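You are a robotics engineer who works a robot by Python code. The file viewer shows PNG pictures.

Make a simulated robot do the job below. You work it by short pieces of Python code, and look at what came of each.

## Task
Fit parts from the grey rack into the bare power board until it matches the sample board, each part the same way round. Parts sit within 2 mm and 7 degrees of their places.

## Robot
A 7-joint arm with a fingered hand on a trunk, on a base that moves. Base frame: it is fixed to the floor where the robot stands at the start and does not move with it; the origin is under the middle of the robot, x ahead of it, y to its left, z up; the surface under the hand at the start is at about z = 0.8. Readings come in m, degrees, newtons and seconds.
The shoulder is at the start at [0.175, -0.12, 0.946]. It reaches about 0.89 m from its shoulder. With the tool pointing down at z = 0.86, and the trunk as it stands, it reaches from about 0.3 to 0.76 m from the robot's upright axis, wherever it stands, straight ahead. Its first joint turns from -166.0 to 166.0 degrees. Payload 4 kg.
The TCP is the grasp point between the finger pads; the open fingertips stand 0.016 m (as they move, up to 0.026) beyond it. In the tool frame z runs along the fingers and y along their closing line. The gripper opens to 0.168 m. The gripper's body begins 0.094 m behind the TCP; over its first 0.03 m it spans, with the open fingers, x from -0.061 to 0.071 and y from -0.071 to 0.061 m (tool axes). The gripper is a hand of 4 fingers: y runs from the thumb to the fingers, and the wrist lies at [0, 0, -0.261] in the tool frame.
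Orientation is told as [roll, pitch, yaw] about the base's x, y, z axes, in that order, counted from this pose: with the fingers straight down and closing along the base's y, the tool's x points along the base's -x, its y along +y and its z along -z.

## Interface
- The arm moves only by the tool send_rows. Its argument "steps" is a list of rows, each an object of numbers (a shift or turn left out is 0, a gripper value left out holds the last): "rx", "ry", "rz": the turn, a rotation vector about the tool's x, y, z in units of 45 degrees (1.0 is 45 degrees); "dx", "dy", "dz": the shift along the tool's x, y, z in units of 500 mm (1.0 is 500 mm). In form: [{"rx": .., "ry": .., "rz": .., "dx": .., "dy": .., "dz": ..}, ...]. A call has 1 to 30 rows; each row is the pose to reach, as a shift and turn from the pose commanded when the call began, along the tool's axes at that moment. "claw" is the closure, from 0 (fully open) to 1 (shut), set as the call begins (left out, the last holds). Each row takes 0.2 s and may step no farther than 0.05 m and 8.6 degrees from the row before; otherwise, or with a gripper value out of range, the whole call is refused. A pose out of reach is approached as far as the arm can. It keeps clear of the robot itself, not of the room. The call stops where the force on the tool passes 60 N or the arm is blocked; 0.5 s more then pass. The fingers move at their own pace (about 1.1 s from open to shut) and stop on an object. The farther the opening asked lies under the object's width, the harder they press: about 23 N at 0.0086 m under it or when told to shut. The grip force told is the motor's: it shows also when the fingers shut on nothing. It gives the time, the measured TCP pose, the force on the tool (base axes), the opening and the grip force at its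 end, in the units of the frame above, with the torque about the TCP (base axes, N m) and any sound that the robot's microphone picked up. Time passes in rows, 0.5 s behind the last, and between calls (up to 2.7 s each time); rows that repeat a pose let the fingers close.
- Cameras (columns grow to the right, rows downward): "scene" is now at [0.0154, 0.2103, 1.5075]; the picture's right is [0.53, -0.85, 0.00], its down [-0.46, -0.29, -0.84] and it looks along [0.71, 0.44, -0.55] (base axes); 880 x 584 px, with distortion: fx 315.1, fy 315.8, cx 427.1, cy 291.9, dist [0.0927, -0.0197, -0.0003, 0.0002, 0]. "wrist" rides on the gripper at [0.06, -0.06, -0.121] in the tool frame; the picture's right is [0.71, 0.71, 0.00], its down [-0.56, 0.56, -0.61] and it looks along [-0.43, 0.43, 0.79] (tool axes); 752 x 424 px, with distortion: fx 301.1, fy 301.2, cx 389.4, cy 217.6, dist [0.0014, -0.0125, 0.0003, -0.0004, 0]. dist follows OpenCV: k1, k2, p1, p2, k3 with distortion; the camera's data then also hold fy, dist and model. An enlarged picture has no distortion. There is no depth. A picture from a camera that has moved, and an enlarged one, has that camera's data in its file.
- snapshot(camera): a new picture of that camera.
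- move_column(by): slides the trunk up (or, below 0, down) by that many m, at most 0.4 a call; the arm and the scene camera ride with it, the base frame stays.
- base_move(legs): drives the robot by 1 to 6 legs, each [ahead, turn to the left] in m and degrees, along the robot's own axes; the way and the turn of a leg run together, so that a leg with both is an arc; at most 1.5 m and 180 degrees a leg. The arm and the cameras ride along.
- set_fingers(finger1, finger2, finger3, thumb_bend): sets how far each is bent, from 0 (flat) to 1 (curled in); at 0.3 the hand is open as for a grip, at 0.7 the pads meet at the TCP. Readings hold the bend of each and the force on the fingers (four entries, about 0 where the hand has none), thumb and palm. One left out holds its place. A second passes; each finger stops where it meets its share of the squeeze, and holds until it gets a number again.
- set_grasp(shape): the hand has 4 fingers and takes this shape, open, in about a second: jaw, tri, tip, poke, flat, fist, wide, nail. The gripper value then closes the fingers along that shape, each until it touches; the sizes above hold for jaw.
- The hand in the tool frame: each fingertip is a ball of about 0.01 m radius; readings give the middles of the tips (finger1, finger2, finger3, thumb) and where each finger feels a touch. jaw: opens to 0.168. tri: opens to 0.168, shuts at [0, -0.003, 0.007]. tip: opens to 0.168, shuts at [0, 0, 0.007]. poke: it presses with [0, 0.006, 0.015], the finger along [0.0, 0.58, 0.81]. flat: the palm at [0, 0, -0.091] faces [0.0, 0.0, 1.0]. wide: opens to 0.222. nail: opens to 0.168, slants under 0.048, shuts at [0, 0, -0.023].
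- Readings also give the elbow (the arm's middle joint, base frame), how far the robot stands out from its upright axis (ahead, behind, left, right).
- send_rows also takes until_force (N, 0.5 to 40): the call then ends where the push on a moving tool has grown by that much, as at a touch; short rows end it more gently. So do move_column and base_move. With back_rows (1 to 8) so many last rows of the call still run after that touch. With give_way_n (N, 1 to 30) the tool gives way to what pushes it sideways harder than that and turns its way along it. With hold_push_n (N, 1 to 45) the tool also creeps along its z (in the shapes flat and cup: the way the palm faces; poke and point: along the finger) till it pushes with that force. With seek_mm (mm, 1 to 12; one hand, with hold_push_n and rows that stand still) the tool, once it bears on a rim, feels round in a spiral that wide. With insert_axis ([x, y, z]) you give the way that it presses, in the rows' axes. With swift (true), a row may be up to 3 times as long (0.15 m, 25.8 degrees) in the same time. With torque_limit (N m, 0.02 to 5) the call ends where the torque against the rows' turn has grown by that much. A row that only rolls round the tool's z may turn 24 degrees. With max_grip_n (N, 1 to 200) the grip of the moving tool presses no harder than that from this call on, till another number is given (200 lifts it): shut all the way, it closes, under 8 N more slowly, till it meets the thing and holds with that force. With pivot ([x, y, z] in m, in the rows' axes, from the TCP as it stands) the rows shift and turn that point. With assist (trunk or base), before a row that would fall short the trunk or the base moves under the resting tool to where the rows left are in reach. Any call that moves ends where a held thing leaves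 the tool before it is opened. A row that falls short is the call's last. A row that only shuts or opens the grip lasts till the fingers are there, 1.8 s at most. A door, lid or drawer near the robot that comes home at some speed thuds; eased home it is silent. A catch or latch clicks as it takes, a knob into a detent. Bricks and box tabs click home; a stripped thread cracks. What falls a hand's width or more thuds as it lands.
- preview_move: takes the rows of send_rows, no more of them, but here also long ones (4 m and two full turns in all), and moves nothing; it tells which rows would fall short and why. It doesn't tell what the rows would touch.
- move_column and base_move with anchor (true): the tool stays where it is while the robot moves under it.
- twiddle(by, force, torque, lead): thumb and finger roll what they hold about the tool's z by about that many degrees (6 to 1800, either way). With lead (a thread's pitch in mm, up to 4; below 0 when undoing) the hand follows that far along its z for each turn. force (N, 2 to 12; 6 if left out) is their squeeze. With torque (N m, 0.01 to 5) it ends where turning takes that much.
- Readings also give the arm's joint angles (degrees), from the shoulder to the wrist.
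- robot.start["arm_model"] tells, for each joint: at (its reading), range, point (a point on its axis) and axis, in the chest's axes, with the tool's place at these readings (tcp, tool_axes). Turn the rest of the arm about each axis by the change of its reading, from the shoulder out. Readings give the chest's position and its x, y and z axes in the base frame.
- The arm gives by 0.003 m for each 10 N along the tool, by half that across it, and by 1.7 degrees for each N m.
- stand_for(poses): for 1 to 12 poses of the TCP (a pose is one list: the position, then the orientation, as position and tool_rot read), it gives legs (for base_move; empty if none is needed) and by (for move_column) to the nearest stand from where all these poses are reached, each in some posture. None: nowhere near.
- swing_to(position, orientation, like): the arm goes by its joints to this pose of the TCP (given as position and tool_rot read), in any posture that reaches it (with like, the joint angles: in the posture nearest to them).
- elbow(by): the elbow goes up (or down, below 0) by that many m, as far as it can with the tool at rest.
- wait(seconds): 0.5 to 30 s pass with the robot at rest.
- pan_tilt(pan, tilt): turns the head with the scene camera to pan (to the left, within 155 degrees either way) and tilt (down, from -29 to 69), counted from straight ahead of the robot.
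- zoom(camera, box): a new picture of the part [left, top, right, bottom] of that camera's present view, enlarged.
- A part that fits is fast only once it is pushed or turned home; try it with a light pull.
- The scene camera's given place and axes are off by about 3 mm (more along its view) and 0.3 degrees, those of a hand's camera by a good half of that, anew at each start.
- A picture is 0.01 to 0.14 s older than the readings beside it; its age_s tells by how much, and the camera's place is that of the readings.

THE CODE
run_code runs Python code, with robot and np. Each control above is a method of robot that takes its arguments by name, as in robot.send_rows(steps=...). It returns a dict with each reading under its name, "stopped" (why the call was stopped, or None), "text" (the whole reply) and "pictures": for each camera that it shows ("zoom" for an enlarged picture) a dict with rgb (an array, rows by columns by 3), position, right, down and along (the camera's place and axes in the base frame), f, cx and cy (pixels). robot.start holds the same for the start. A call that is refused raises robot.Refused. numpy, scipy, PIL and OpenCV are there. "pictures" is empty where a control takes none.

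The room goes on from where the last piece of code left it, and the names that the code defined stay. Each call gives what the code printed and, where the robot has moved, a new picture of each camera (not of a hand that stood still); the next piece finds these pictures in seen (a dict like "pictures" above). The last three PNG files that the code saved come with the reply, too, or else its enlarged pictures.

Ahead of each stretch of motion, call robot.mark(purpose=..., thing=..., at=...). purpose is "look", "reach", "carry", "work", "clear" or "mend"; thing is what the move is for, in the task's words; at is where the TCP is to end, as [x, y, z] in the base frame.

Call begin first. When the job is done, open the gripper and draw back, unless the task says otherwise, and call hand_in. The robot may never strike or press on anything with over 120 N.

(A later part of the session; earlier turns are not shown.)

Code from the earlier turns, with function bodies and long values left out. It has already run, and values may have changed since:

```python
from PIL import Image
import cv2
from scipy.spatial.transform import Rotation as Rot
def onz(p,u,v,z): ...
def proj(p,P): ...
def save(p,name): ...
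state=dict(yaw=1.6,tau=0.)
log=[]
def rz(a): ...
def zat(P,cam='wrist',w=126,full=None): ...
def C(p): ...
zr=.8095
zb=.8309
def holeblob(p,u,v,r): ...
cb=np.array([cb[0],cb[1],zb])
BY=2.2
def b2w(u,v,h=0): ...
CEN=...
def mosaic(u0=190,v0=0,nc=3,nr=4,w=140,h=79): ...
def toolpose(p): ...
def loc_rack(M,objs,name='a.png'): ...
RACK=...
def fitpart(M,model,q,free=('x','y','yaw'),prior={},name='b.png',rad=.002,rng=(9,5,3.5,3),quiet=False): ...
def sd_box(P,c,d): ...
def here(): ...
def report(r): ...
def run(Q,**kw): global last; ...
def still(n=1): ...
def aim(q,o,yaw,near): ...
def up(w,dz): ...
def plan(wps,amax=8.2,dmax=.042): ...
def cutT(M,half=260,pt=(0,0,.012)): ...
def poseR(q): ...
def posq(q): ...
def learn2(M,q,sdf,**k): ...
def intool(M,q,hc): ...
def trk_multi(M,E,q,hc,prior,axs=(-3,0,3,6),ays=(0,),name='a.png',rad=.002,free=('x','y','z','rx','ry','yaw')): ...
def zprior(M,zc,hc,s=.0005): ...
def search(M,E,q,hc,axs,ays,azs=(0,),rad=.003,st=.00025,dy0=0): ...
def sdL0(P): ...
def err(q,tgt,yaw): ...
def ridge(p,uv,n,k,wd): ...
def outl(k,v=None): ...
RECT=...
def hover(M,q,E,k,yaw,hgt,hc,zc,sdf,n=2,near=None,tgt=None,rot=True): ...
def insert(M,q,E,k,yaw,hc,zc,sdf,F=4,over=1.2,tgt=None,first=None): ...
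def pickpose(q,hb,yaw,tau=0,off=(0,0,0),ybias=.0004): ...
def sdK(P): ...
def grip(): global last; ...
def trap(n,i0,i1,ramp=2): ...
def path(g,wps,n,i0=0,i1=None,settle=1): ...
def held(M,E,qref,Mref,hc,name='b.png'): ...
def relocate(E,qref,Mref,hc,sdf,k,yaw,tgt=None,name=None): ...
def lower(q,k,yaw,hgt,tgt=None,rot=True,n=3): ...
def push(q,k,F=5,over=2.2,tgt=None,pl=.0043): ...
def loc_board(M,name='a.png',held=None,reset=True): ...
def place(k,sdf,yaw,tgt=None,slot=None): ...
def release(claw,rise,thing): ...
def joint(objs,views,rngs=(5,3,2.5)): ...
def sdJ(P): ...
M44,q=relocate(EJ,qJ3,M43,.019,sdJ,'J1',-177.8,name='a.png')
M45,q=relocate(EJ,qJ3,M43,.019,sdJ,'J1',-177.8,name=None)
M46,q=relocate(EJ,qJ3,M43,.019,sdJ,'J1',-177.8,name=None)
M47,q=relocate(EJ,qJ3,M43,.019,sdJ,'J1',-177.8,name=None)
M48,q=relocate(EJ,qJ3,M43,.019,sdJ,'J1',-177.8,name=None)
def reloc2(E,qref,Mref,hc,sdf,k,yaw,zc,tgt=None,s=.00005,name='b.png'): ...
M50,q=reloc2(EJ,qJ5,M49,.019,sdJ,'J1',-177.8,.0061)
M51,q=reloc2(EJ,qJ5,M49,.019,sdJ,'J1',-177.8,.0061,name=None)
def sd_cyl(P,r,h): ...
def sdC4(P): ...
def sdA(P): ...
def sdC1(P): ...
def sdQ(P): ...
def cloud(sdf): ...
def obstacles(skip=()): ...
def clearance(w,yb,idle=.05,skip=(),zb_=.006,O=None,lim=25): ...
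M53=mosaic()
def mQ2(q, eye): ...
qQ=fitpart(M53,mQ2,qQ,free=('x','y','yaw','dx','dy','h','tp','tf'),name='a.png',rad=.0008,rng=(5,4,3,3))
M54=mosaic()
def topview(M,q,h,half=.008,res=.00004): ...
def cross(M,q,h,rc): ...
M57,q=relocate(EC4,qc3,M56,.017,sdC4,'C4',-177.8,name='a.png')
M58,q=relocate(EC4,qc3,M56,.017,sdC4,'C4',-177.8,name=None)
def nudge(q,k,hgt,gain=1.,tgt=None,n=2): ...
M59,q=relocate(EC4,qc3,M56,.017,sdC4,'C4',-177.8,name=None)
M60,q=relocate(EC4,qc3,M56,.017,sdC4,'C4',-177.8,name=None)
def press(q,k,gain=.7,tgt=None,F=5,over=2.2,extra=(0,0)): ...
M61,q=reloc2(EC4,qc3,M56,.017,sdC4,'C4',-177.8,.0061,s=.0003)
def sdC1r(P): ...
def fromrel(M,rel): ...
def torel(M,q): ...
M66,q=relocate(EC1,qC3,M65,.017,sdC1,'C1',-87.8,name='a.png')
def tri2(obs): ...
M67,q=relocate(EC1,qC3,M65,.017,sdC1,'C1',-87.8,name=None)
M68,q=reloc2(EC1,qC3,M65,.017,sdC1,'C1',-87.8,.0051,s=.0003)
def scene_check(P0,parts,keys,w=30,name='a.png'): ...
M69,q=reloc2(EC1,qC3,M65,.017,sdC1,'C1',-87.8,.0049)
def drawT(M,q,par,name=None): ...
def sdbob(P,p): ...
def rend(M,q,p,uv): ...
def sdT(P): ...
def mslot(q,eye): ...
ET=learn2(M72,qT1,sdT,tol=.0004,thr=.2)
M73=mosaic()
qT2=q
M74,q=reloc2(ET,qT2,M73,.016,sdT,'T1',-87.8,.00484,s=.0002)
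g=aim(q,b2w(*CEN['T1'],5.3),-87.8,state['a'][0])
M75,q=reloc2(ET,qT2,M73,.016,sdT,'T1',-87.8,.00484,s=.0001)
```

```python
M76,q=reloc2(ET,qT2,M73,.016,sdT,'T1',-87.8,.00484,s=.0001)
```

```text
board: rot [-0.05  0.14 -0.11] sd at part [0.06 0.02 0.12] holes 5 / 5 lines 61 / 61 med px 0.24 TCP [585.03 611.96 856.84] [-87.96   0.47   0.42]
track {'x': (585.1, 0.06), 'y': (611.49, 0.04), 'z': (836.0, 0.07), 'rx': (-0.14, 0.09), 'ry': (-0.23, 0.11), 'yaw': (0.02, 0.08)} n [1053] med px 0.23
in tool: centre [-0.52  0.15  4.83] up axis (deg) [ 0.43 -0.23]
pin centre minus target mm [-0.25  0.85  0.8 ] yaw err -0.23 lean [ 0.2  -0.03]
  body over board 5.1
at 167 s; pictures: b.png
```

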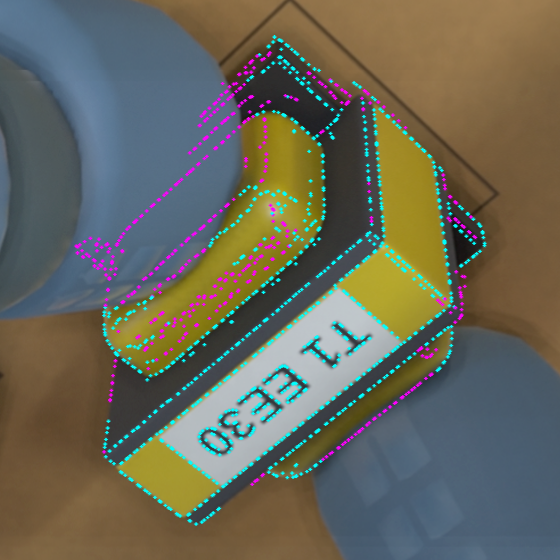

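```python
r=nudge(q,'T1',5.0,gain=.7,n=1)
```

```text
nudge [ 0.18 -0.6  -0.1 ]
aim [585.2 611.4 856.7] [-87.8   0.5   0.4]
t 167.5 stop: None pos [0.5832, 0.6115, 0.8568] [-0.4, 0.6, -88.2] F [0.0, -0.2, -1.2] T [0.03, -0.01, 0.02] gap 0.1029 grip 12.6
  bend [0.11, 0.66, 0.06, 0.65] tips [0.0, 0.0177, 0.0055] [-0.0004, -0.0181, 0.0063] ff [0.1, 12.2, 0.1, 0.0, 12.2, 0.0] ['touch: [-, [-0.0002, 0.0116, 0.0048], -, [0.0002, -0.0118, 0.0058]]']
at 168 s; pictures: scene, wrist
```

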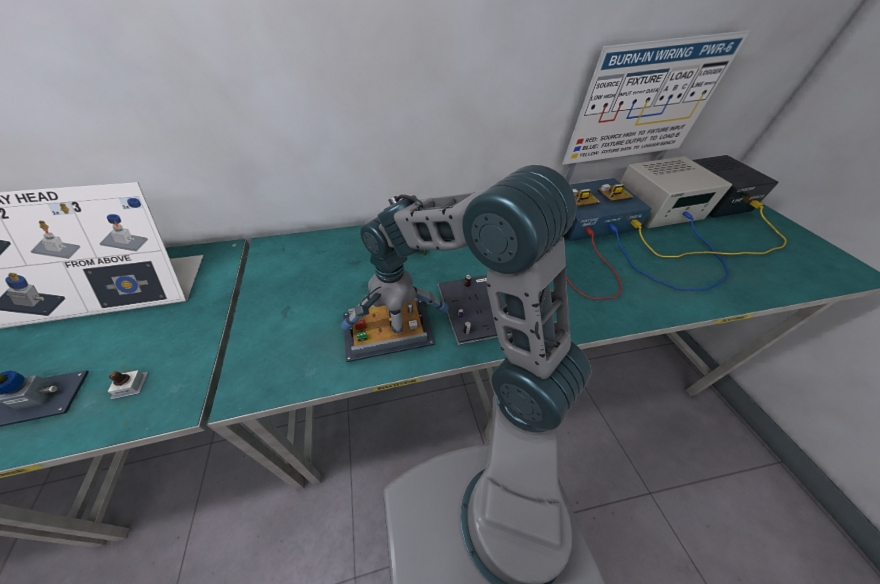

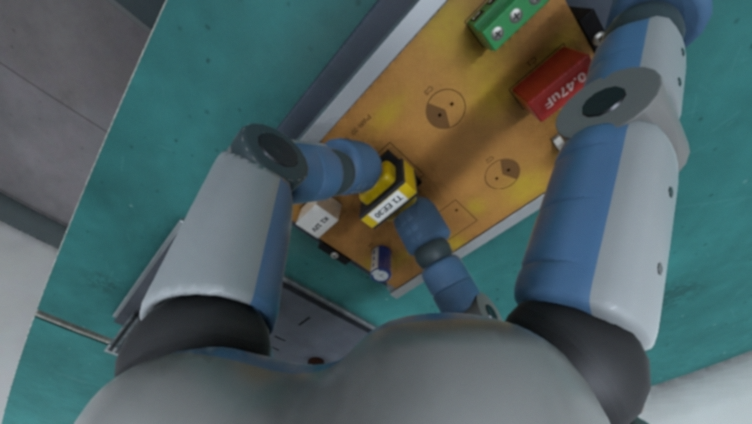

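```python
M77,q=reloc2(ET,qT2,M73,.016,sdT,'T1',-87.8,.00484,s=.0001)
```

```text
board: rot [-0.05  0.14 -0.12] sd at part [0.06 0.02 0.12] holes 5 / 5 lines 61 / 61 med px 0.25 TCP [585.03 611.93 856.86] [-87.96   0.47   0.43]
track {'x': (585.09, 0.06), 'y': (611.47, 0.04), 'z': (836.03, 0.07), 'rx': (-0.14, 0.08), 'ry': (-0.24, 0.11), 'yaw': (0.02, 0.07)} n [1082] med px 0.23
in tool: centre [-0.51  0.14  4.82] up axis (deg) [ 0.44 -0.23]
pin centre minus target mm [-0.27  0.83  0.83] yaw err -0.23 lean [ 0.2  -0.02]
  body over board 5.13
at 168 s; pictures: b.png
```

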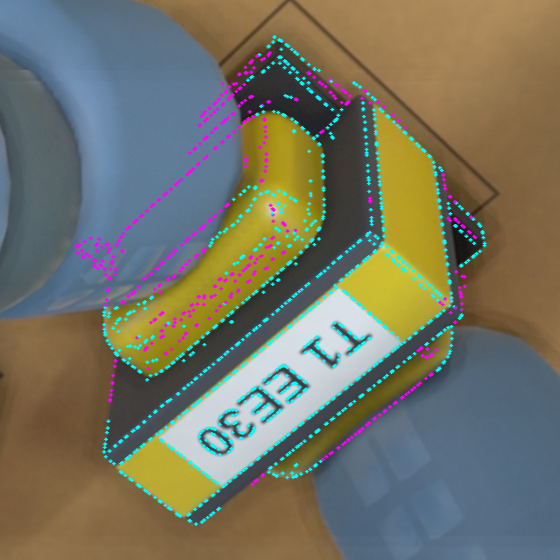

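```python
last=robot.wait(seconds=0.8);log.append(last);report(last)
```

```text
t 168.3 stop: None pos [0.5836, 0.6104, 0.8556] [-0.4, 0.6, -88.2] F [0.2, 0.5, 0.6] T [-0.01, 0.04, 0.02] gap 0.1029 grip 12.7
  bend [0.11, 0.66, 0.06, 0.65] tips [0.0, 0.0177, 0.0055] [-0.0004, -0.0181, 0.0063] ff [0.1, 12.2, 0.1, 0.1, 12.1, 0.0] ['mean force: [0.14, 0.16, -0.46]', 'touch: [-, [-0.0005, 0.0118, 0.005], -, [-0.0002, -0.0118, 0.0065]]']
at 168 s; pictures: scene, wrist
```

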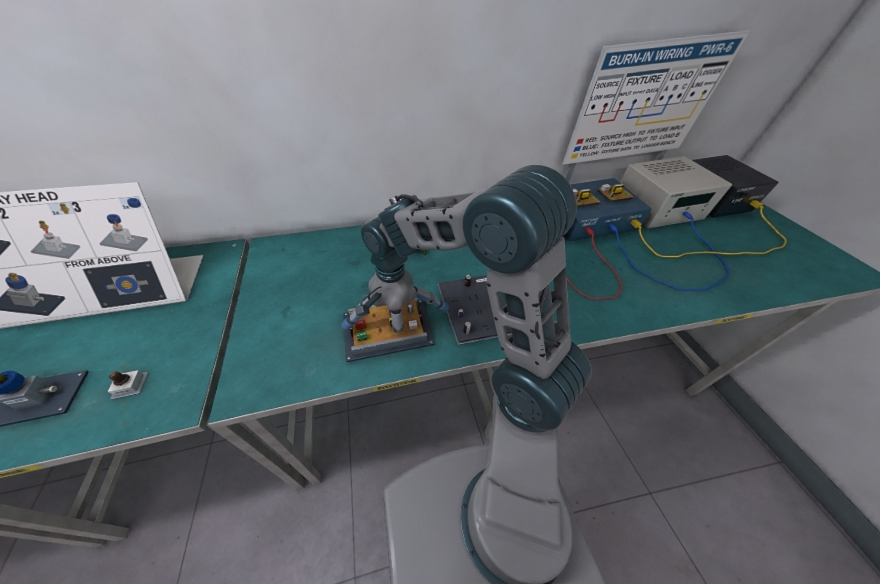

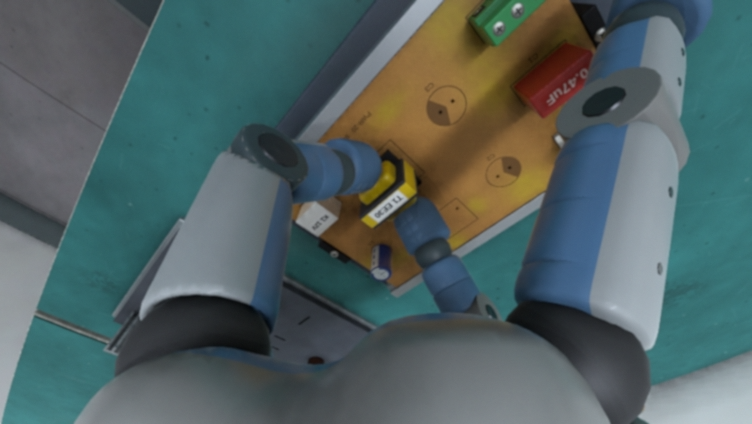

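```python
M78,q=reloc2(ET,qT2,M73,.016,sdT,'T1',-87.8,.00484,s=.0001)
```

```text
board: rot [-0.06  0.14 -0.13] sd at part [0.06 0.02 0.11] holes 5 / 5 lines 61 / 61 med px 0.24 TCP [585.93 610.76 856.61] [-87.98   0.52   0.4 ]
track {'x': (586.0, 0.06), 'y': (610.32, 0.04), 'z': (835.79, 0.07), 'rx': (-0.14, 0.08), 'ry': (-0.2, 0.1), 'yaw': (0.02, 0.08)} n [1062] med px 0.23
in tool: centre [-0.51  0.14  4.82] up axis (deg) [ 0.43 -0.2 ]
pin centre minus target mm [ 0.64 -0.31  0.59] yaw err -0.24 lean [ 0.21 -0.08]
  body over board 4.89
at 168 s; pictures: b.png
```

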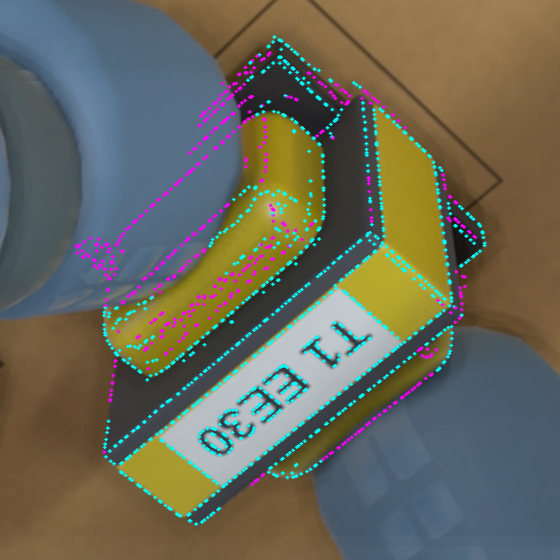

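```python
for r_ in log[-5:]: print(r_['time'],r_['joint angles'],r_['chest position'],r_['position'],r_['tool_rot'],r_['trunk travel left (down, up)'] if 'trunk travel left (down, up)' in r_ else '')
AM=robot.start['arm_model']
def fk(qd,r_):
    Rc=np.array(r_['chest axes']).T;pc_=np.array(r_['chest position']);R=np.eye(3);t=np.zeros(3);ax=[];pt=[]
    for j in range(7):
        a=np.array(AM['axis'][j]);p=np.array(AM['point'][j]);ax.append(Rc@R@a);pt.append(pc_+Rc@(R@p+t))
        Rj=Rot.from_rotvec(a/np.linalg.norm(a)*(qd[j]-AM['at'][j]),degrees=True).as_matrix();t=t+R@(p-Rj@p);R=R@Rj
    tcp=pc_+Rc@(R@np.array(AM['tcp'])+t);J=np.array([np.r_[np.cross(a,tcp-p)*np.pi/180*1e3,a] for a,p in zip(ax,pt)]).T
    return tcp,J
tcp,J=fk(last['joint angles'],last);print(tcp);print(J.round(2))
def pose6(M):
    o,R=toolpose(M);return o*1e3,R
for A_,B_ in((M74,M75),(M75,M76),(M76,M78),(M57,M58),(M58,M59),(M59,M60),(M66,M67),(M67,M68),(M68,M69),(M44,M45),(M45,M46),(M46,M47),(M47,M48),(M50,M51)):
    (oa,Ra),(ob,Rb)=pose6(A_),pose6(B_);d=np.r_[ob-oa,Rot.from_matrix(Rb@Ra.T).as_rotvec(degrees=True)];_,J=fk(B_['r']['joint angles'],B_['r'])
    W=np.r_[[1/.08]*3,[1/.04]*3];dq0=np.array(B_['r']['joint angles'])-A_['r']['joint angles'];x=np.linalg.lstsq(np.vstack([J*W[:,None],np.eye(7)/.1]),np.r_[d*W,dq0/.1],rcond=None)[0]
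    print(d.round(2),'\n     dq',x.round(3),'read',dq0.round(1))
```

```text
165.7 [27.1, -62.3, 14.1, 113.6, 0.1, 52.3, 34.4] [0.0963, 0.4725, 1.0238] [0.5844, 0.6121, 0.8619] [0.0, -0.1, -87.6] [-0.507, 0.083]
166.7 [27.4, -61.9, 14.6, 113.8, -1.0, 51.6, 35.0] [0.0963, 0.4724, 1.0237] [0.5844, 0.6102, 0.8567] [-0.4, 0.6, -88.2] [-0.507, 0.083]
167.3 [27.3, -62.0, 14.6, 113.9, -1.0, 51.5, 35.2] [0.0963, 0.4725, 1.0237] [0.5832, 0.6116, 0.8568] [-0.4, 0.6, -88.2] [-0.507, 0.083]
167.5 [27.3, -62.0, 14.6, 113.9, -1.0, 51.5, 35.2] [0.0963, 0.4724, 1.0238] [0.5832, 0.6115, 0.8568] [-0.4, 0.6, -88.2] [-0.507, 0.083]
168.3 [27.4, -61.8, 14.7, 113.9, -1.0, 51.5, 35.0] [0.0963, 0.4724, 1.0237] [0.5836, 0.6104, 0.8556] [-0.4, 0.6, -88.2] [-0.507, 0.083]
[0.5841 0.6092 0.8569]
[[ 2.36  3.62 -2.36 -5.81  2.48 -3.65  0.  ]
 [-7.47 -4.86 -1.71 -4.22 -3.32 -2.73  0.  ]
 [-0.   -0.   -6.06 -4.29 -0.05  0.01  0.  ]
 [-0.   -0.   -0.59 -0.59 -0.5  -0.6  -0.01]
 [ 0.    0.    0.81  0.81 -0.37  0.8   0.01]
 [-1.   -1.    0.    0.   -0.78  0.01 -1.  ]]
[ 0.08 -0.98 -4.05  0.58  0.39 -0.49] 
     dq [ 0.368  0.439  0.525  0.211 -1.095 -0.76   0.542] read [ 0.3  0.4  0.5  0.2 -1.1 -0.7  0.6]
[-0.9   1.31 -0.1  -0.01  0.07  0.02] 
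     dq [-0.13  -0.083 -0.014  0.047 -0.03  -0.004  0.214] read [-0.1 -0.1  0.   0.1  0.  -0.1  0.2]
[ 0.9  -1.19 -0.22  0.06 -0.02 -0.02] 
     dq [ 0.089  0.168  0.046 -0.014 -0.043 -0.062 -0.203] read [ 0.1  0.2  0.1  0.   0.   0.  -0.2]
[-0.88  0.26 -2.94  0.07 -0.    0.02] 
     dq [ 0.028 -0.095  0.176  0.41  -0.061 -0.612  0.092] read [ 0.  -0.1  0.2  0.4  0.  -0.6  0.1]
[-0.86  0.31 -1.22 -0.03 -0.    0.01] 
     dq [-0.022 -0.102  0.003  0.273  0.038 -0.275  0.08 ] read [ 0.  -0.1  0.   0.3  0.  -0.3  0.1]
[-0.12 -0.98 -0.13 -0.04  0.09 -0.03] 
     dq [ 0.066  0.043 -0.011  0.046 -0.     0.029 -0.08 ] read [ 0.1  0.  -0.1  0.1  0.   0.  -0.1]
[-1.68  1.9  -2.71 -0.    0.01 -0.49] 
     dq [-0.22  -0.128  0.192  0.339  0.041 -0.542  0.799] read [-0.2 -0.1  0.2  0.3  0.1 -0.6  0.8]
[ 0.37  1.27 -2.16 -0.01 -0.   -0.03] 
     dq [-0.184  0.138  0.359 -0.035 -0.011 -0.33   0.078] read [-0.2  0.1  0.3  0.  -0.1 -0.3  0.1]
[-1.34 -1.09  0.55  0.01 -0.04  0.02] 
     dq [ 0.083 -0.143 -0.372  0.42   0.045 -0.079 -0.001] read [ 0.1 -0.1 -0.3  0.4  0.1 -0.1  0. ]
[-1.13 -1.4  -4.11  0.36 -0.55 -0.07] 
     dq [ 0.453 -0.709 -0.262  1.302  0.362 -1.691 -0.007] read [ 0.5 -0.7 -0.3  1.3  0.4 -1.7 -0.1]
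[-1.42 -0.92 -2.25  0.04  0.02  0.03] 
     dq [ 0.135 -0.199 -0.01   0.523 -0.034 -0.518  0.062] read [ 0.1 -0.2  0.   0.5  0.  -0.5  0.1]
[ 0.88 -0.5  -0.08 -0.03  0.02 -0.02] 
     dq [ 0.051  0.088  0.095 -0.119  0.011  0.047 -0.136] read [ 0.1  0.1  0.1 -0.1  0.   0.  -0.2]
[-0.65  0.85 -0.44 -0.02 -0.05 -0.03] 
     dq [-0.134 -0.034 -0.009  0.114  0.049 -0.136  0.167] read [-0.1  0.   0.   0.1  0.  -0.2  0.2]
[-0.06  0.26 -1.72  0.01  0.01  0.01] 
     dq [-0.013 -0.008  0.199  0.096 -0.005 -0.299  0.008] read [ 0.   0.   0.2  0.1  0.  -0.3  0. ]
at 168 s; pictures: none, as the robot has not moved
```

```python
r=run(still(3),hold_push_n=5,seek_mm=2);print(r['text'])
```

```text
aim [585.9 610.8 856.6] [-87.8   0.5   0.4]
t 185.7 stop: None pos [0.584, 0.6102, 0.8517] [-0.3, 0.5, -88.1] F [0.3, -2.1, 5.4] T [-0.02, 0.03, -0.01] gap 0.103 grip 14.1
  bend [0.11, 0.66, 0.06, 0.65] tips [0.0, 0.0177, 0.0055] [-0.0004, -0.0181, 0.0063] ff [0.0, 14.0, 0.0, 0.0, 14.0, 0.0] ['mean force: [-0.13, 0.11, 2.49]', 'touch: [-, [0.0002, 0.0114, 0.0051], -, [0.0007, -0.0109, 0.0051]]', 'the tool went since the first touch: [-0.0004, 0.0004, -0.0004]']
time: 185.7
position: [0.584, 0.6102, 0.8517]
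tool_rot: [-0.3, 0.5, -88.1]
ft_force: [0.3, -2.1, 5.4]
mean force: [-0.13, 0.11, 2.49]
ft_torque: [-0.02, 0.03, -0.01]
finger_gap: 0.103
gripper_force: 14.1
shape: fingers
bend: [0.11, 0.66, 0.06, 0.65]
finger forces: [0.0, 14.0, 0.0, 0.0, 14.0, 0.0]
fingertips: [[0.1163, -0.0009, -0.0062], [0.0, 0.0177, 0.0055], [-0.122, 0.0003, -0.0126], [-0.0004, -0.0181, 0.0063]]
touch: [-, [0.0002, 0.0114, 0.0051], -, [0.0007, -0.0109, 0.0051]]
joint angles: [26.3, -60.7, 14.7, 115.1, -1.0, 50.2, 34.8]
elbow: [0.3888, 0.4633, 1.2659]
joints allow a turn about the tool's z of: [140.0, -210.0]
the tool went since the first touch: [-0.0004, 0.0004, -0.0004]
trunk travel left (down, up): [-0.507, 0.083]
robot x, y, heading: [0.0982, 0.4717, 1.6]
stands out: [0.561, 0.255, 0.267, 0.267]
chest position: [0.0954, 0.473, 1.0238]
chest axes: [[0.9996, 0.0277, 0.0002], [-0.0277, 0.9996, 0.0001], [-0.0002, -0.0001, 1.0]]
head pan, tilt: [-12.1, 48.1]
at 186 s; pictures: scene, wrist
```

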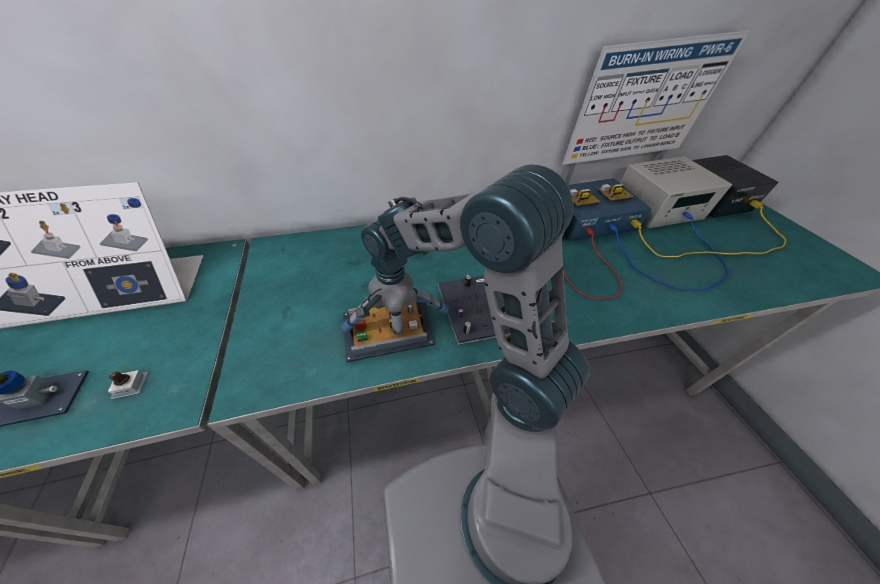

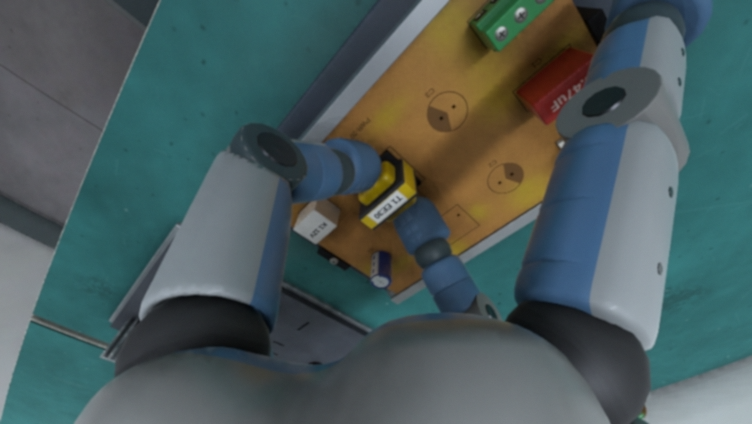

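```python
M79,q=reloc2(ET,qT2,M73,.016,sdT,'T1',-87.8,.0047,s=.0004)
save(zat(b2w(*CEN['T1'],8),cam='scene',w=50),'c.png')
```

```text
board: rot [-0.04  0.05 -0.03] sd at part [0.06 0.02 0.12] holes 5 / 5 lines 55 / 56 med px 0.24 TCP [585.2  611.64 851.35] [-88.03   0.57   0.27]
track {'x': (584.97, 0.06), 'y': (611.12, 0.04), 'z': (831.4, 0.09), 'rx': (-0.46, 0.08), 'ry': (-0.32, 0.1), 'yaw': (0.37, 0.07)} n [1122] med px 0.23
in tool: centre [-0.5  -0.24  3.95] up axis (deg) [ 0.75 -0.3 ]
pin centre minus target mm [-0.37  0.47 -3.8 ] yaw err 0.06 lean [-0.04  0.19]
  body over board 0.5
at 186 s; pictures: b.png, c.png
```

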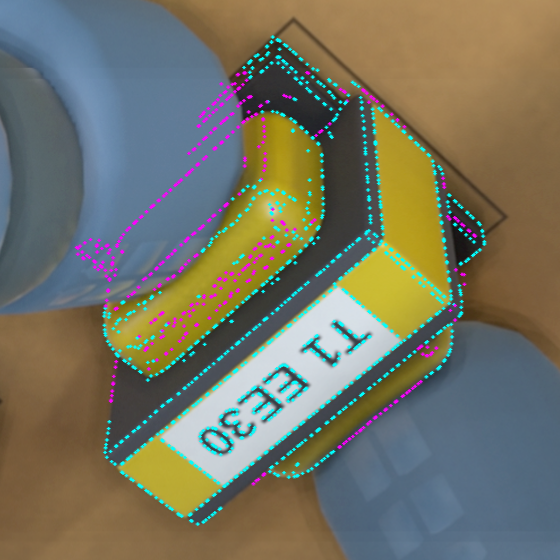

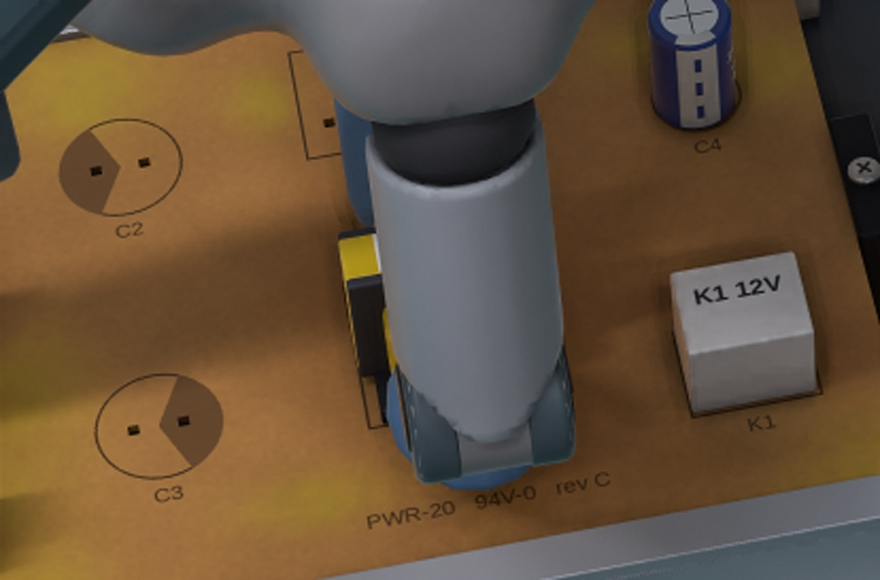

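```python
place('T1',sdT,-87.8)
def planeview(M,o,ex,ey,half=(.012,.012),res=.00004,gam=.6):
    gx=np.arange(-half[0],half[0],res);gy=np.arange(-half[1],half[1],res);X,Y=np.meshgrid(gx,-gy);P=(o+X[...,None]*ex+Y[...,None]*ey).reshape(-1,3);uv=proj(C(M),P).astype(np.float32)
    im=cv2.remap(M['rgb'],uv[:,0].reshape(X.shape),uv[:,1].reshape(X.shape),cv2.INTER_CUBIC);im=(255*(im/255.)**gam).astype(np.uint8)
    for t in np.arange(-20,21): 
        cv2.line(im,(int((t/1e3+half[0])/res),0),(int((t/1e3+half[0])/res),14 if t%5==0 else 6),(255,255,0),1);cv2.line(im,(0,int((half[1]-t/1e3)/res)),(14 if t%5==0 else 6,int((half[1]-t/1e3)/res)),(255,255,0),1)
    return im
Rq=poseR(qQ);o=posq(qQ)+Rq@[0,-qQ['dy']/2,0]
save(np.hstack([planeview(M,o,Rq[:,0],Rq[:,1],gam=.45) for M in (M53,M54)]),'a.png')
Rb=rz(BY);save(planeview(M57,b2w(33.95,-24.5),-Rb[:,1],Rb[:,0],half=(.02,.017),gam=1),'b.png')
for u,v in [(29.4,-24.5-2.54),(29.4,-24.5),(29.4,-24.5+2.54),(33.95,-11.5),(33.95,-37.5)]:
    out=[]
    for M in (M57,M58,M61):
        uv=proj(C(M),b2w(u,v))[0];m=holeblob(M,*uv,10);out.append((Rb.T@(onz(C(M),m[0],m[1],zb)-cb)*1e3)[:2].round(2))
    print(u,v,out)
print(RECT['Q1'])
```

```text
29.4 -27.04 [array([ 29.54, -26.97]), array([ 29.54, -26.97]), array([ 29.54, -26.97])]
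29.4 -24.5 [array([ 29.54, -24.43]), array([ 29.55, -24.43]), array([ 29.53, -24.42])]
29.4 -21.96 [array([ 29.54, -21.89]), array([ 29.54, -21.89]), array([ 29.55, -21.88])]
33.95 -11.5 [array([ 34.02, -11.43]), array([ 34.02, -11.43]), array([ 33.98, -11.44])]
33.95 -37.5 [array([ 34.07, -37.43]), array([ 34.06, -37.42]), array([ 34.05, -37.41])]
[38.5, -24.5, 10.88, 17.38]
at 186 s; pictures: a.png, b.png
```

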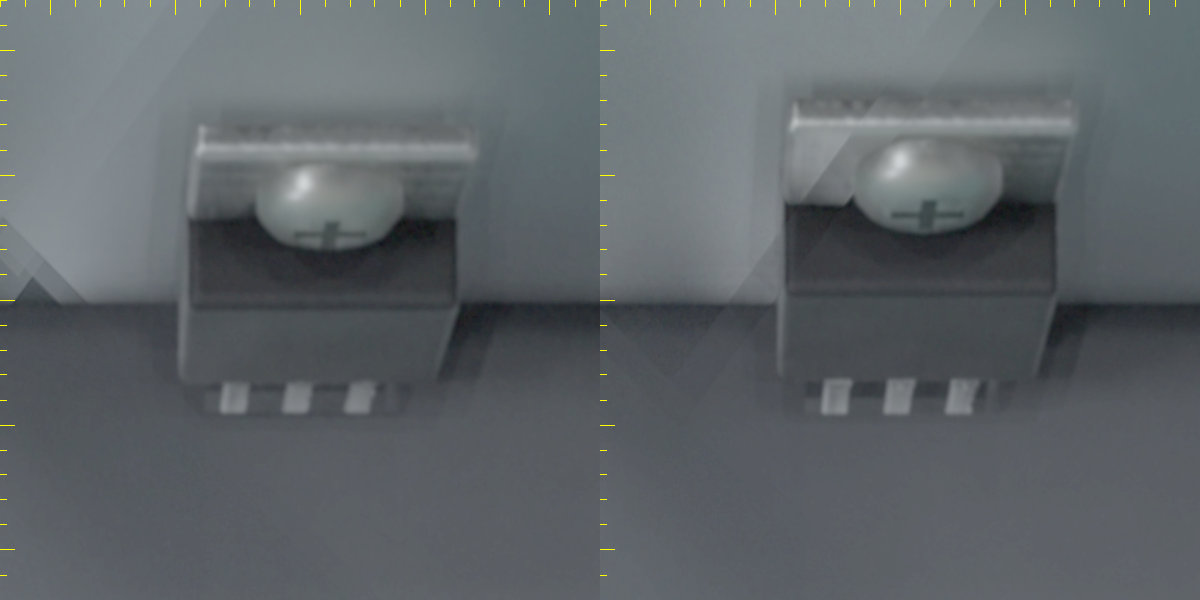

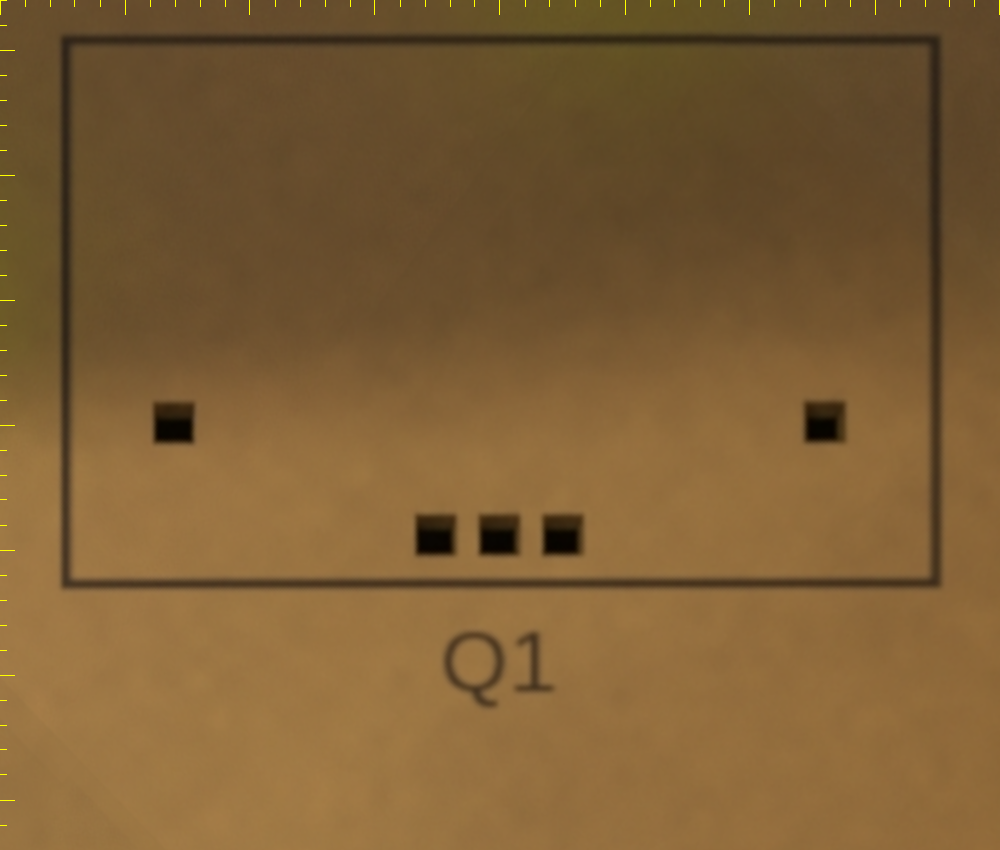

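```python
CEN['Q1']=(39.5,-24.5)
def sdQ(P): return np.minimum(np.minimum(sd_box(P,[0,0,.0175],[.0336,.0136,.035]),sd_box(P,[0,-.0091,.0085],[.0102,.0046,.009])),sd_box(P,[0,-.0080,.016],[.0102,.0026,.008]))
gQ=pickpose(qQ,.0305,2.2,ybias=.0002)
print('pick open',clearance(gQ,19.5,zb_=.007),'\n shut',clearance(gQ,13,.15))
w=np.r_[b2w(*CEN['Q1'],30.5+5.7),-87.8,0,0]
print('place',clearance(w,13,.15),'\n open',clearance(w,19.5,.05,zb_=.007))
h=here();print('release',clearance(h,23,.05,zb_=.007))
r=release(0.835,.032,'transformer T1')
robot.mark(purpose='reach',thing='transistor Q1 on its heat sink',at=[float(v) for v in gQ[:3]])
g=up(gQ,.020);g[0]+=.0015
Q=path(g,[(3,.10,.897),(8,.6,.898),(12,.98,.882)],14,i0=0,i1=13,settle=1)
print([min(clearance(w,23,.05).items(),key=lambda t:t[1],default=99) for w in Q])
r=run(Q,claw=0.875)
```

```text
pick open {'Q1 pinch': 2.5} 
 shut {'Q1 pinch': -4.0}
place {'L1* idle': 14.9, 'T1* pinch': 13.8, 'board pinch': 13.6} 
 open {'T1* pinch': 7.8, 'board pinch': 12.8}
release {'K1* pinch': 22.3, 'J1* idle': 22.0, 'C1* idle': 16.5, 'T1* pinch': 2.1, 'board pinch': -0.5}
rows 4 max step mm 12.3 deg 0.0
aim [585.2 611.6 883.4] [-87.8   0.5   0.4]
t 187.6 stop: None pos [0.5826, 0.6113, 0.88] [-0.4, 0.6, -88.1] F [-0.8, 0.0, -0.5] T [0.0, -0.01, 0.01] gap 0.0266 grip 0.1
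  bend [0.06, 0.64, 0.05, 0.64] tips [-0.0004, 0.0219, 0.0063] [-0.0002, -0.0239, 0.0074] ff [0.1, 0.1, 0.1, 0.0, 0.0, 0.0] []
rows 15 step mm 34.0 deg 8.2
[('T1* pinch', 19.9), ('T1* pinch', 24.2), 99, 99, 99, 99, 99, 99, 99, 99, ('Q1 pinch', 23.2), ('Q1 pinch', 22.3), ('Q1 pinch', 16.6), ('Q1 pinch', 12.3), ('Q1 pinch', 12.3)]
aim [555.  330.2 866.8] [2.2 0.  0. ]
t 191.0 stop: None pos [0.5518, 0.3319, 0.8638] [0.2, 0.1, 2.0] F [-0.7, -0.3, 0.3] T [0.0, 0.02, -0.04] gap 0.0206 grip 0.1
  bend [0.04, 0.65, 0.05, 0.65] tips [0.0005, 0.0201, 0.0069] [-0.0004, -0.0207, 0.0066] ff [0.0, 0.0, 0.0, 0.1, 0.0, 0.1] []
at 191 s; pictures: scene, wrist
```

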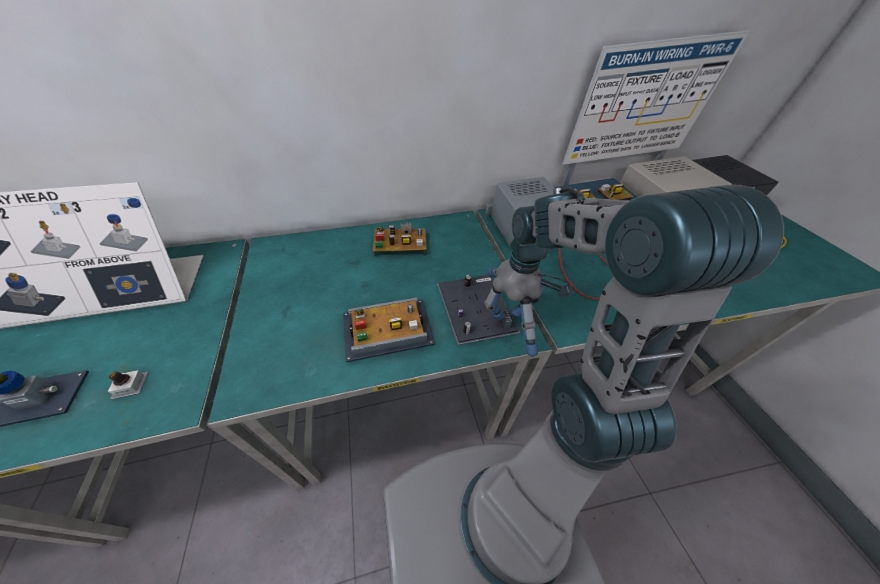

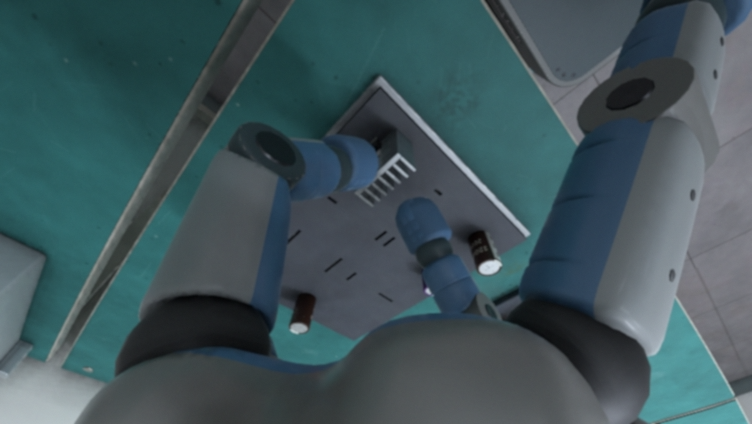

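```python
M80=mosaic();loc_rack(M80,[RACK[k] for k in RACK])
save(zat(b2w(0,-30,8),cam='scene',w=56),'c.png')
Image.fromarray(M80['rgb']).resize((1100,int(1100*M80['rgb'].shape[0]/M80['rgb'].shape[1]))).save('b.png')
```

```text
located: shift [ 0.   -0.98 -1.2 ] rot [-0.15  0.12  0.21] sd [0.2  0.21 0.21] n 152 med px 0.36 TCP [551.01 330.89 865.  ]
at 191 s; pictures: a.png, c.png, b.png
```

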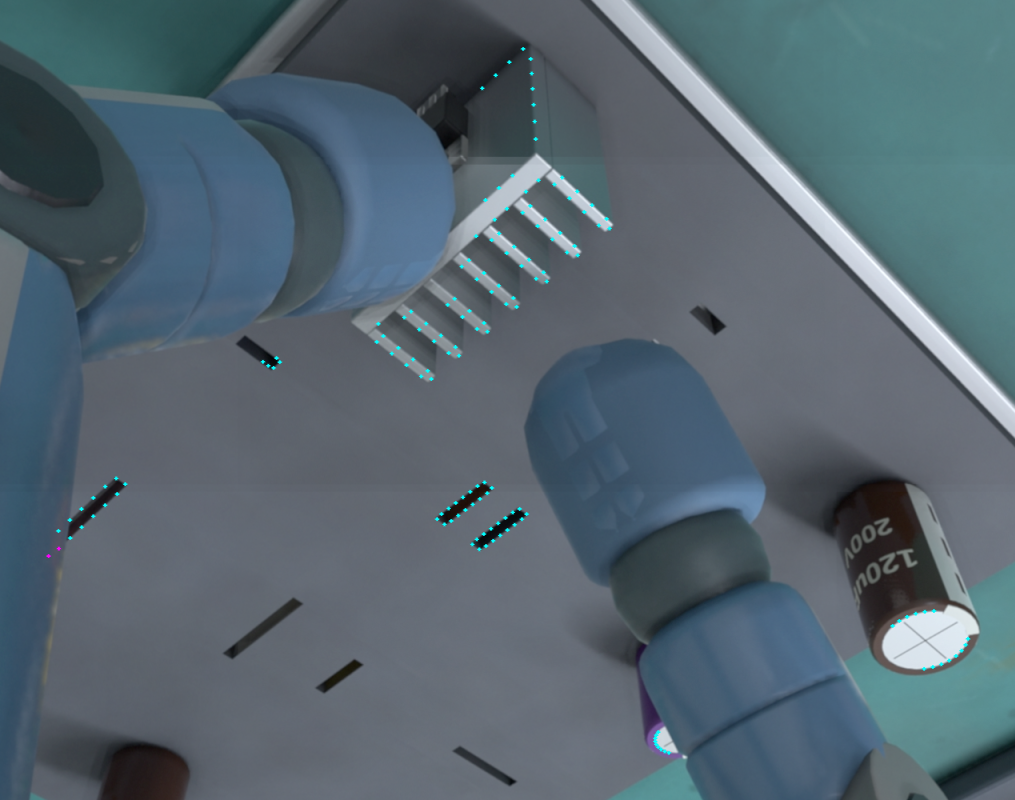

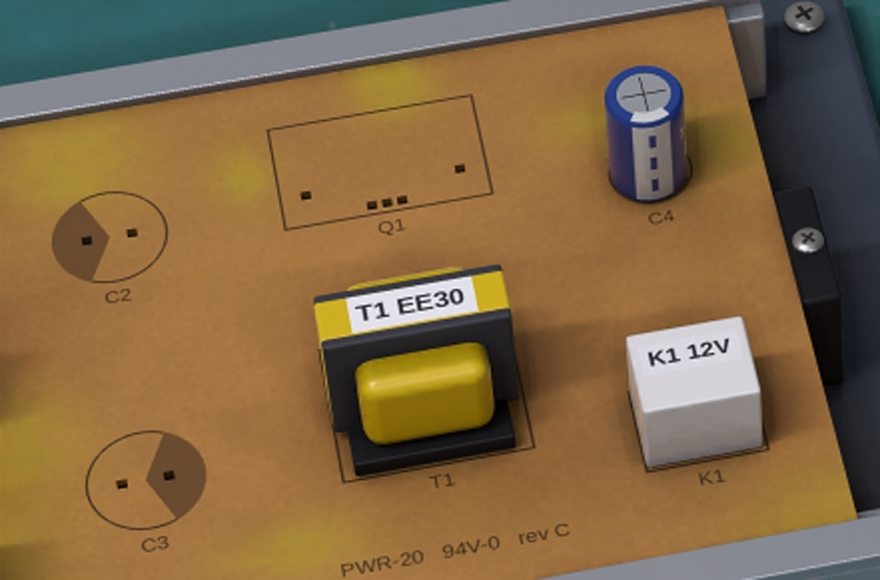

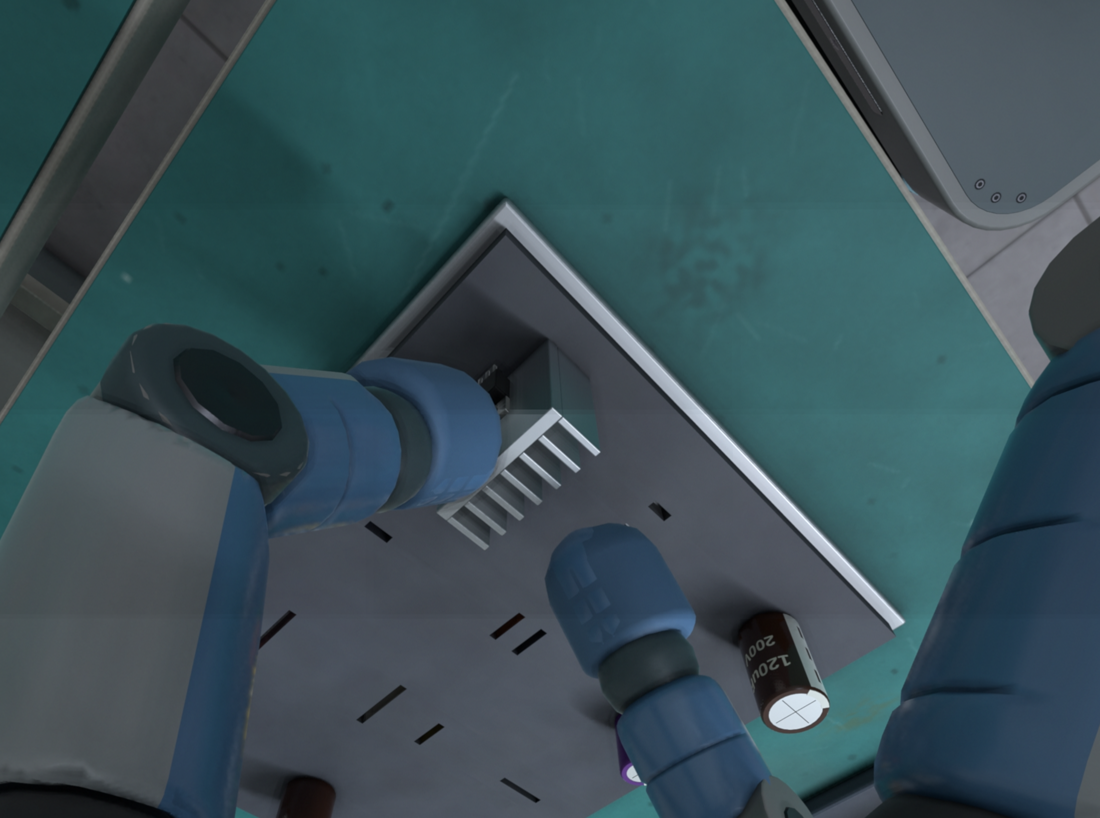

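```python
k=M80['rgb'].shape[1]/1100
for nm,cs_ in dict(sT1=[(358,719),(400,685),(406,689),(364,723)],sT2=[(415,740),(437,724),(443,727),(421,744)],sJ=[(500,782),(505,779),(540,799),(535,802)],sK2=[(650,508),(657,502),(670,514),(663,520)]).items():
    P=np.array([onz(C(M80),u*k,v*k,zr) for u,v in cs_]);c=P.mean(0);L=(P-c)@rz(2.2);d=np.abs(L).mean(0)*2
    qs=fitpart(M80,mslot,dict(x=c[0],y=c[1],z=zr,yaw=2.2,dx=d[0],dy=d[1]),free=('x','y','dx','dy'),rad=0,rng=(3,2.5,2.5),name=None);RACK[nm]=(mslot,qs)
qq=fitpart(M80,mQ2,qQ,free=('x','y','yaw'),name=None,rad=0,rng=(4,3,3))
gQ=pickpose(qq,.0305,2.3,ybias=.0002);gQ[0]+=.0003
r=run(plan([(up(gQ,.012),2),(gQ,4)]),until_force=2.5)
```

```text
part {'x': (655.68, 0.13), 'y': (375.25, 0.06), 'dx': (22.25, 0.26), 'dy': (2.38, 0.13)} n 16 med px 0.04
part {'x': (655.01, 0.14), 'y': (395.21, 0.07), 'dx': (12.31, 0.28), 'dy': (2.29, 0.14)} n 16 med px 0.04
part {'x': (653.51, 0.08), 'y': (437.16, 0.14), 'dx': (2.32, 0.16), 'dy': (17.63, 0.29)} n 16 med px 0.12
part {'x': (546.83, 0.05), 'y': (377.84, 0.11), 'dx': (2.42, 0.09), 'dy': (5.29, 0.21)} n 16 med px 0.06
part {'x': (553.53, 0.03), 'y': (330.44, 0.03), 'yaw': (2.32, 0.14)} n 91 med px 0.36
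rows 6 max step mm 4.1 deg 0.1
aim [553.8 330.2 846.8] [2.3 0.  0. ]
t 192.6 stop: None pos [0.5557, 0.3296, 0.8468] [0.2, 0.1, 2.0] F [0.1, -0.3, -0.9] T [0.0, 0.0, 0.02] gap 0.0206 grip 0.1
  bend [0.04, 0.65, 0.05, 0.65] tips [0.0005, 0.0201, 0.0069] [-0.0004, -0.0207, 0.0066] ff [0.0, 0.1, 0.0, 0.0, 0.0, 0.1] []
at 193 s; pictures: scene, wrist
```

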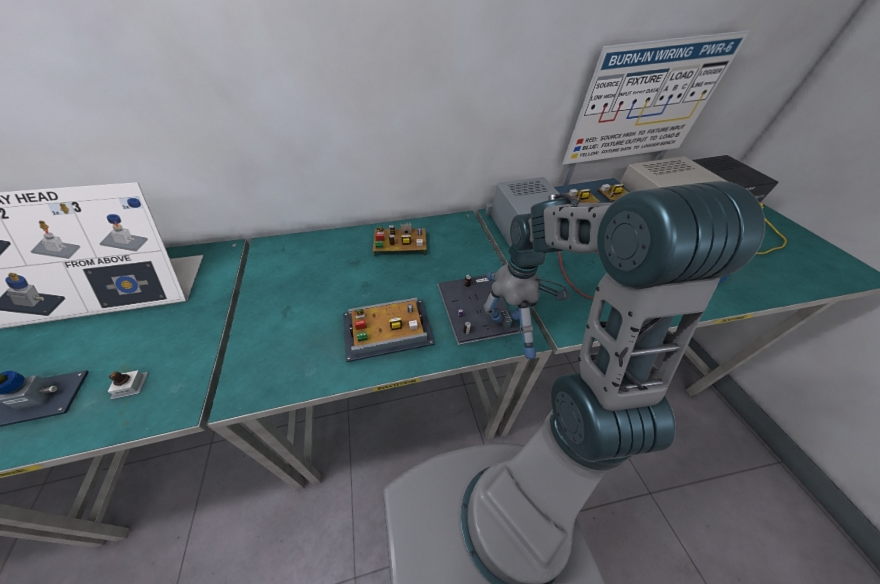

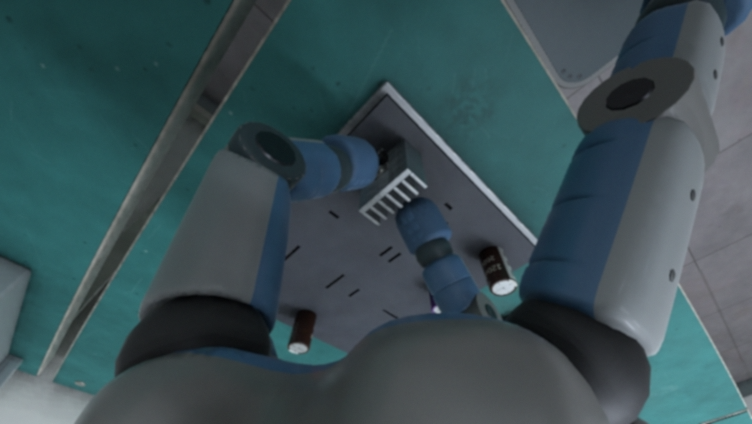

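```python
M81=mosaic();loc_rack(M81,[RACK[k] for k in RACK],name='a.png')
qQ1=fitpart(M81,mQ2,qQ,free=('x','y','yaw'),rad=0,rng=(4,3,3))
intool(M81,qQ1,.0305)
def sdQf(P):
    d=sd_box(P,[0,-.0055,.0175],[.0336,.0026,.035])
    for i in range(7): d=np.minimum(d,sd_box(P,[(i-3)*.0054,0,.0175],[.0013,.0136,.035]))
    return d
EQ=learn2(M81,qQ1,sdQf,tol=.0003,thr=.25);print(len(EQ[0]))
save(cutT(M81,330),'c.png')
```

```text
located: shift [-0.34 -0.3  -1.15] rot [-0.02  0.2   0.1 ] sd [0.12 0.11 0.14] n 217 med px 0.26 TCP [554.81 329.3  846.28]
part {'x': (553.52, 0.03), 'y': (330.41, 0.02), 'yaw': (2.13, 0.13)} n 101 med px 0.46
in tool: centre [1.22 1.12 6.3 ] up axis (deg) [0.22 0.35]
1116
at 193 s; pictures: a.png, b.png, c.png
```

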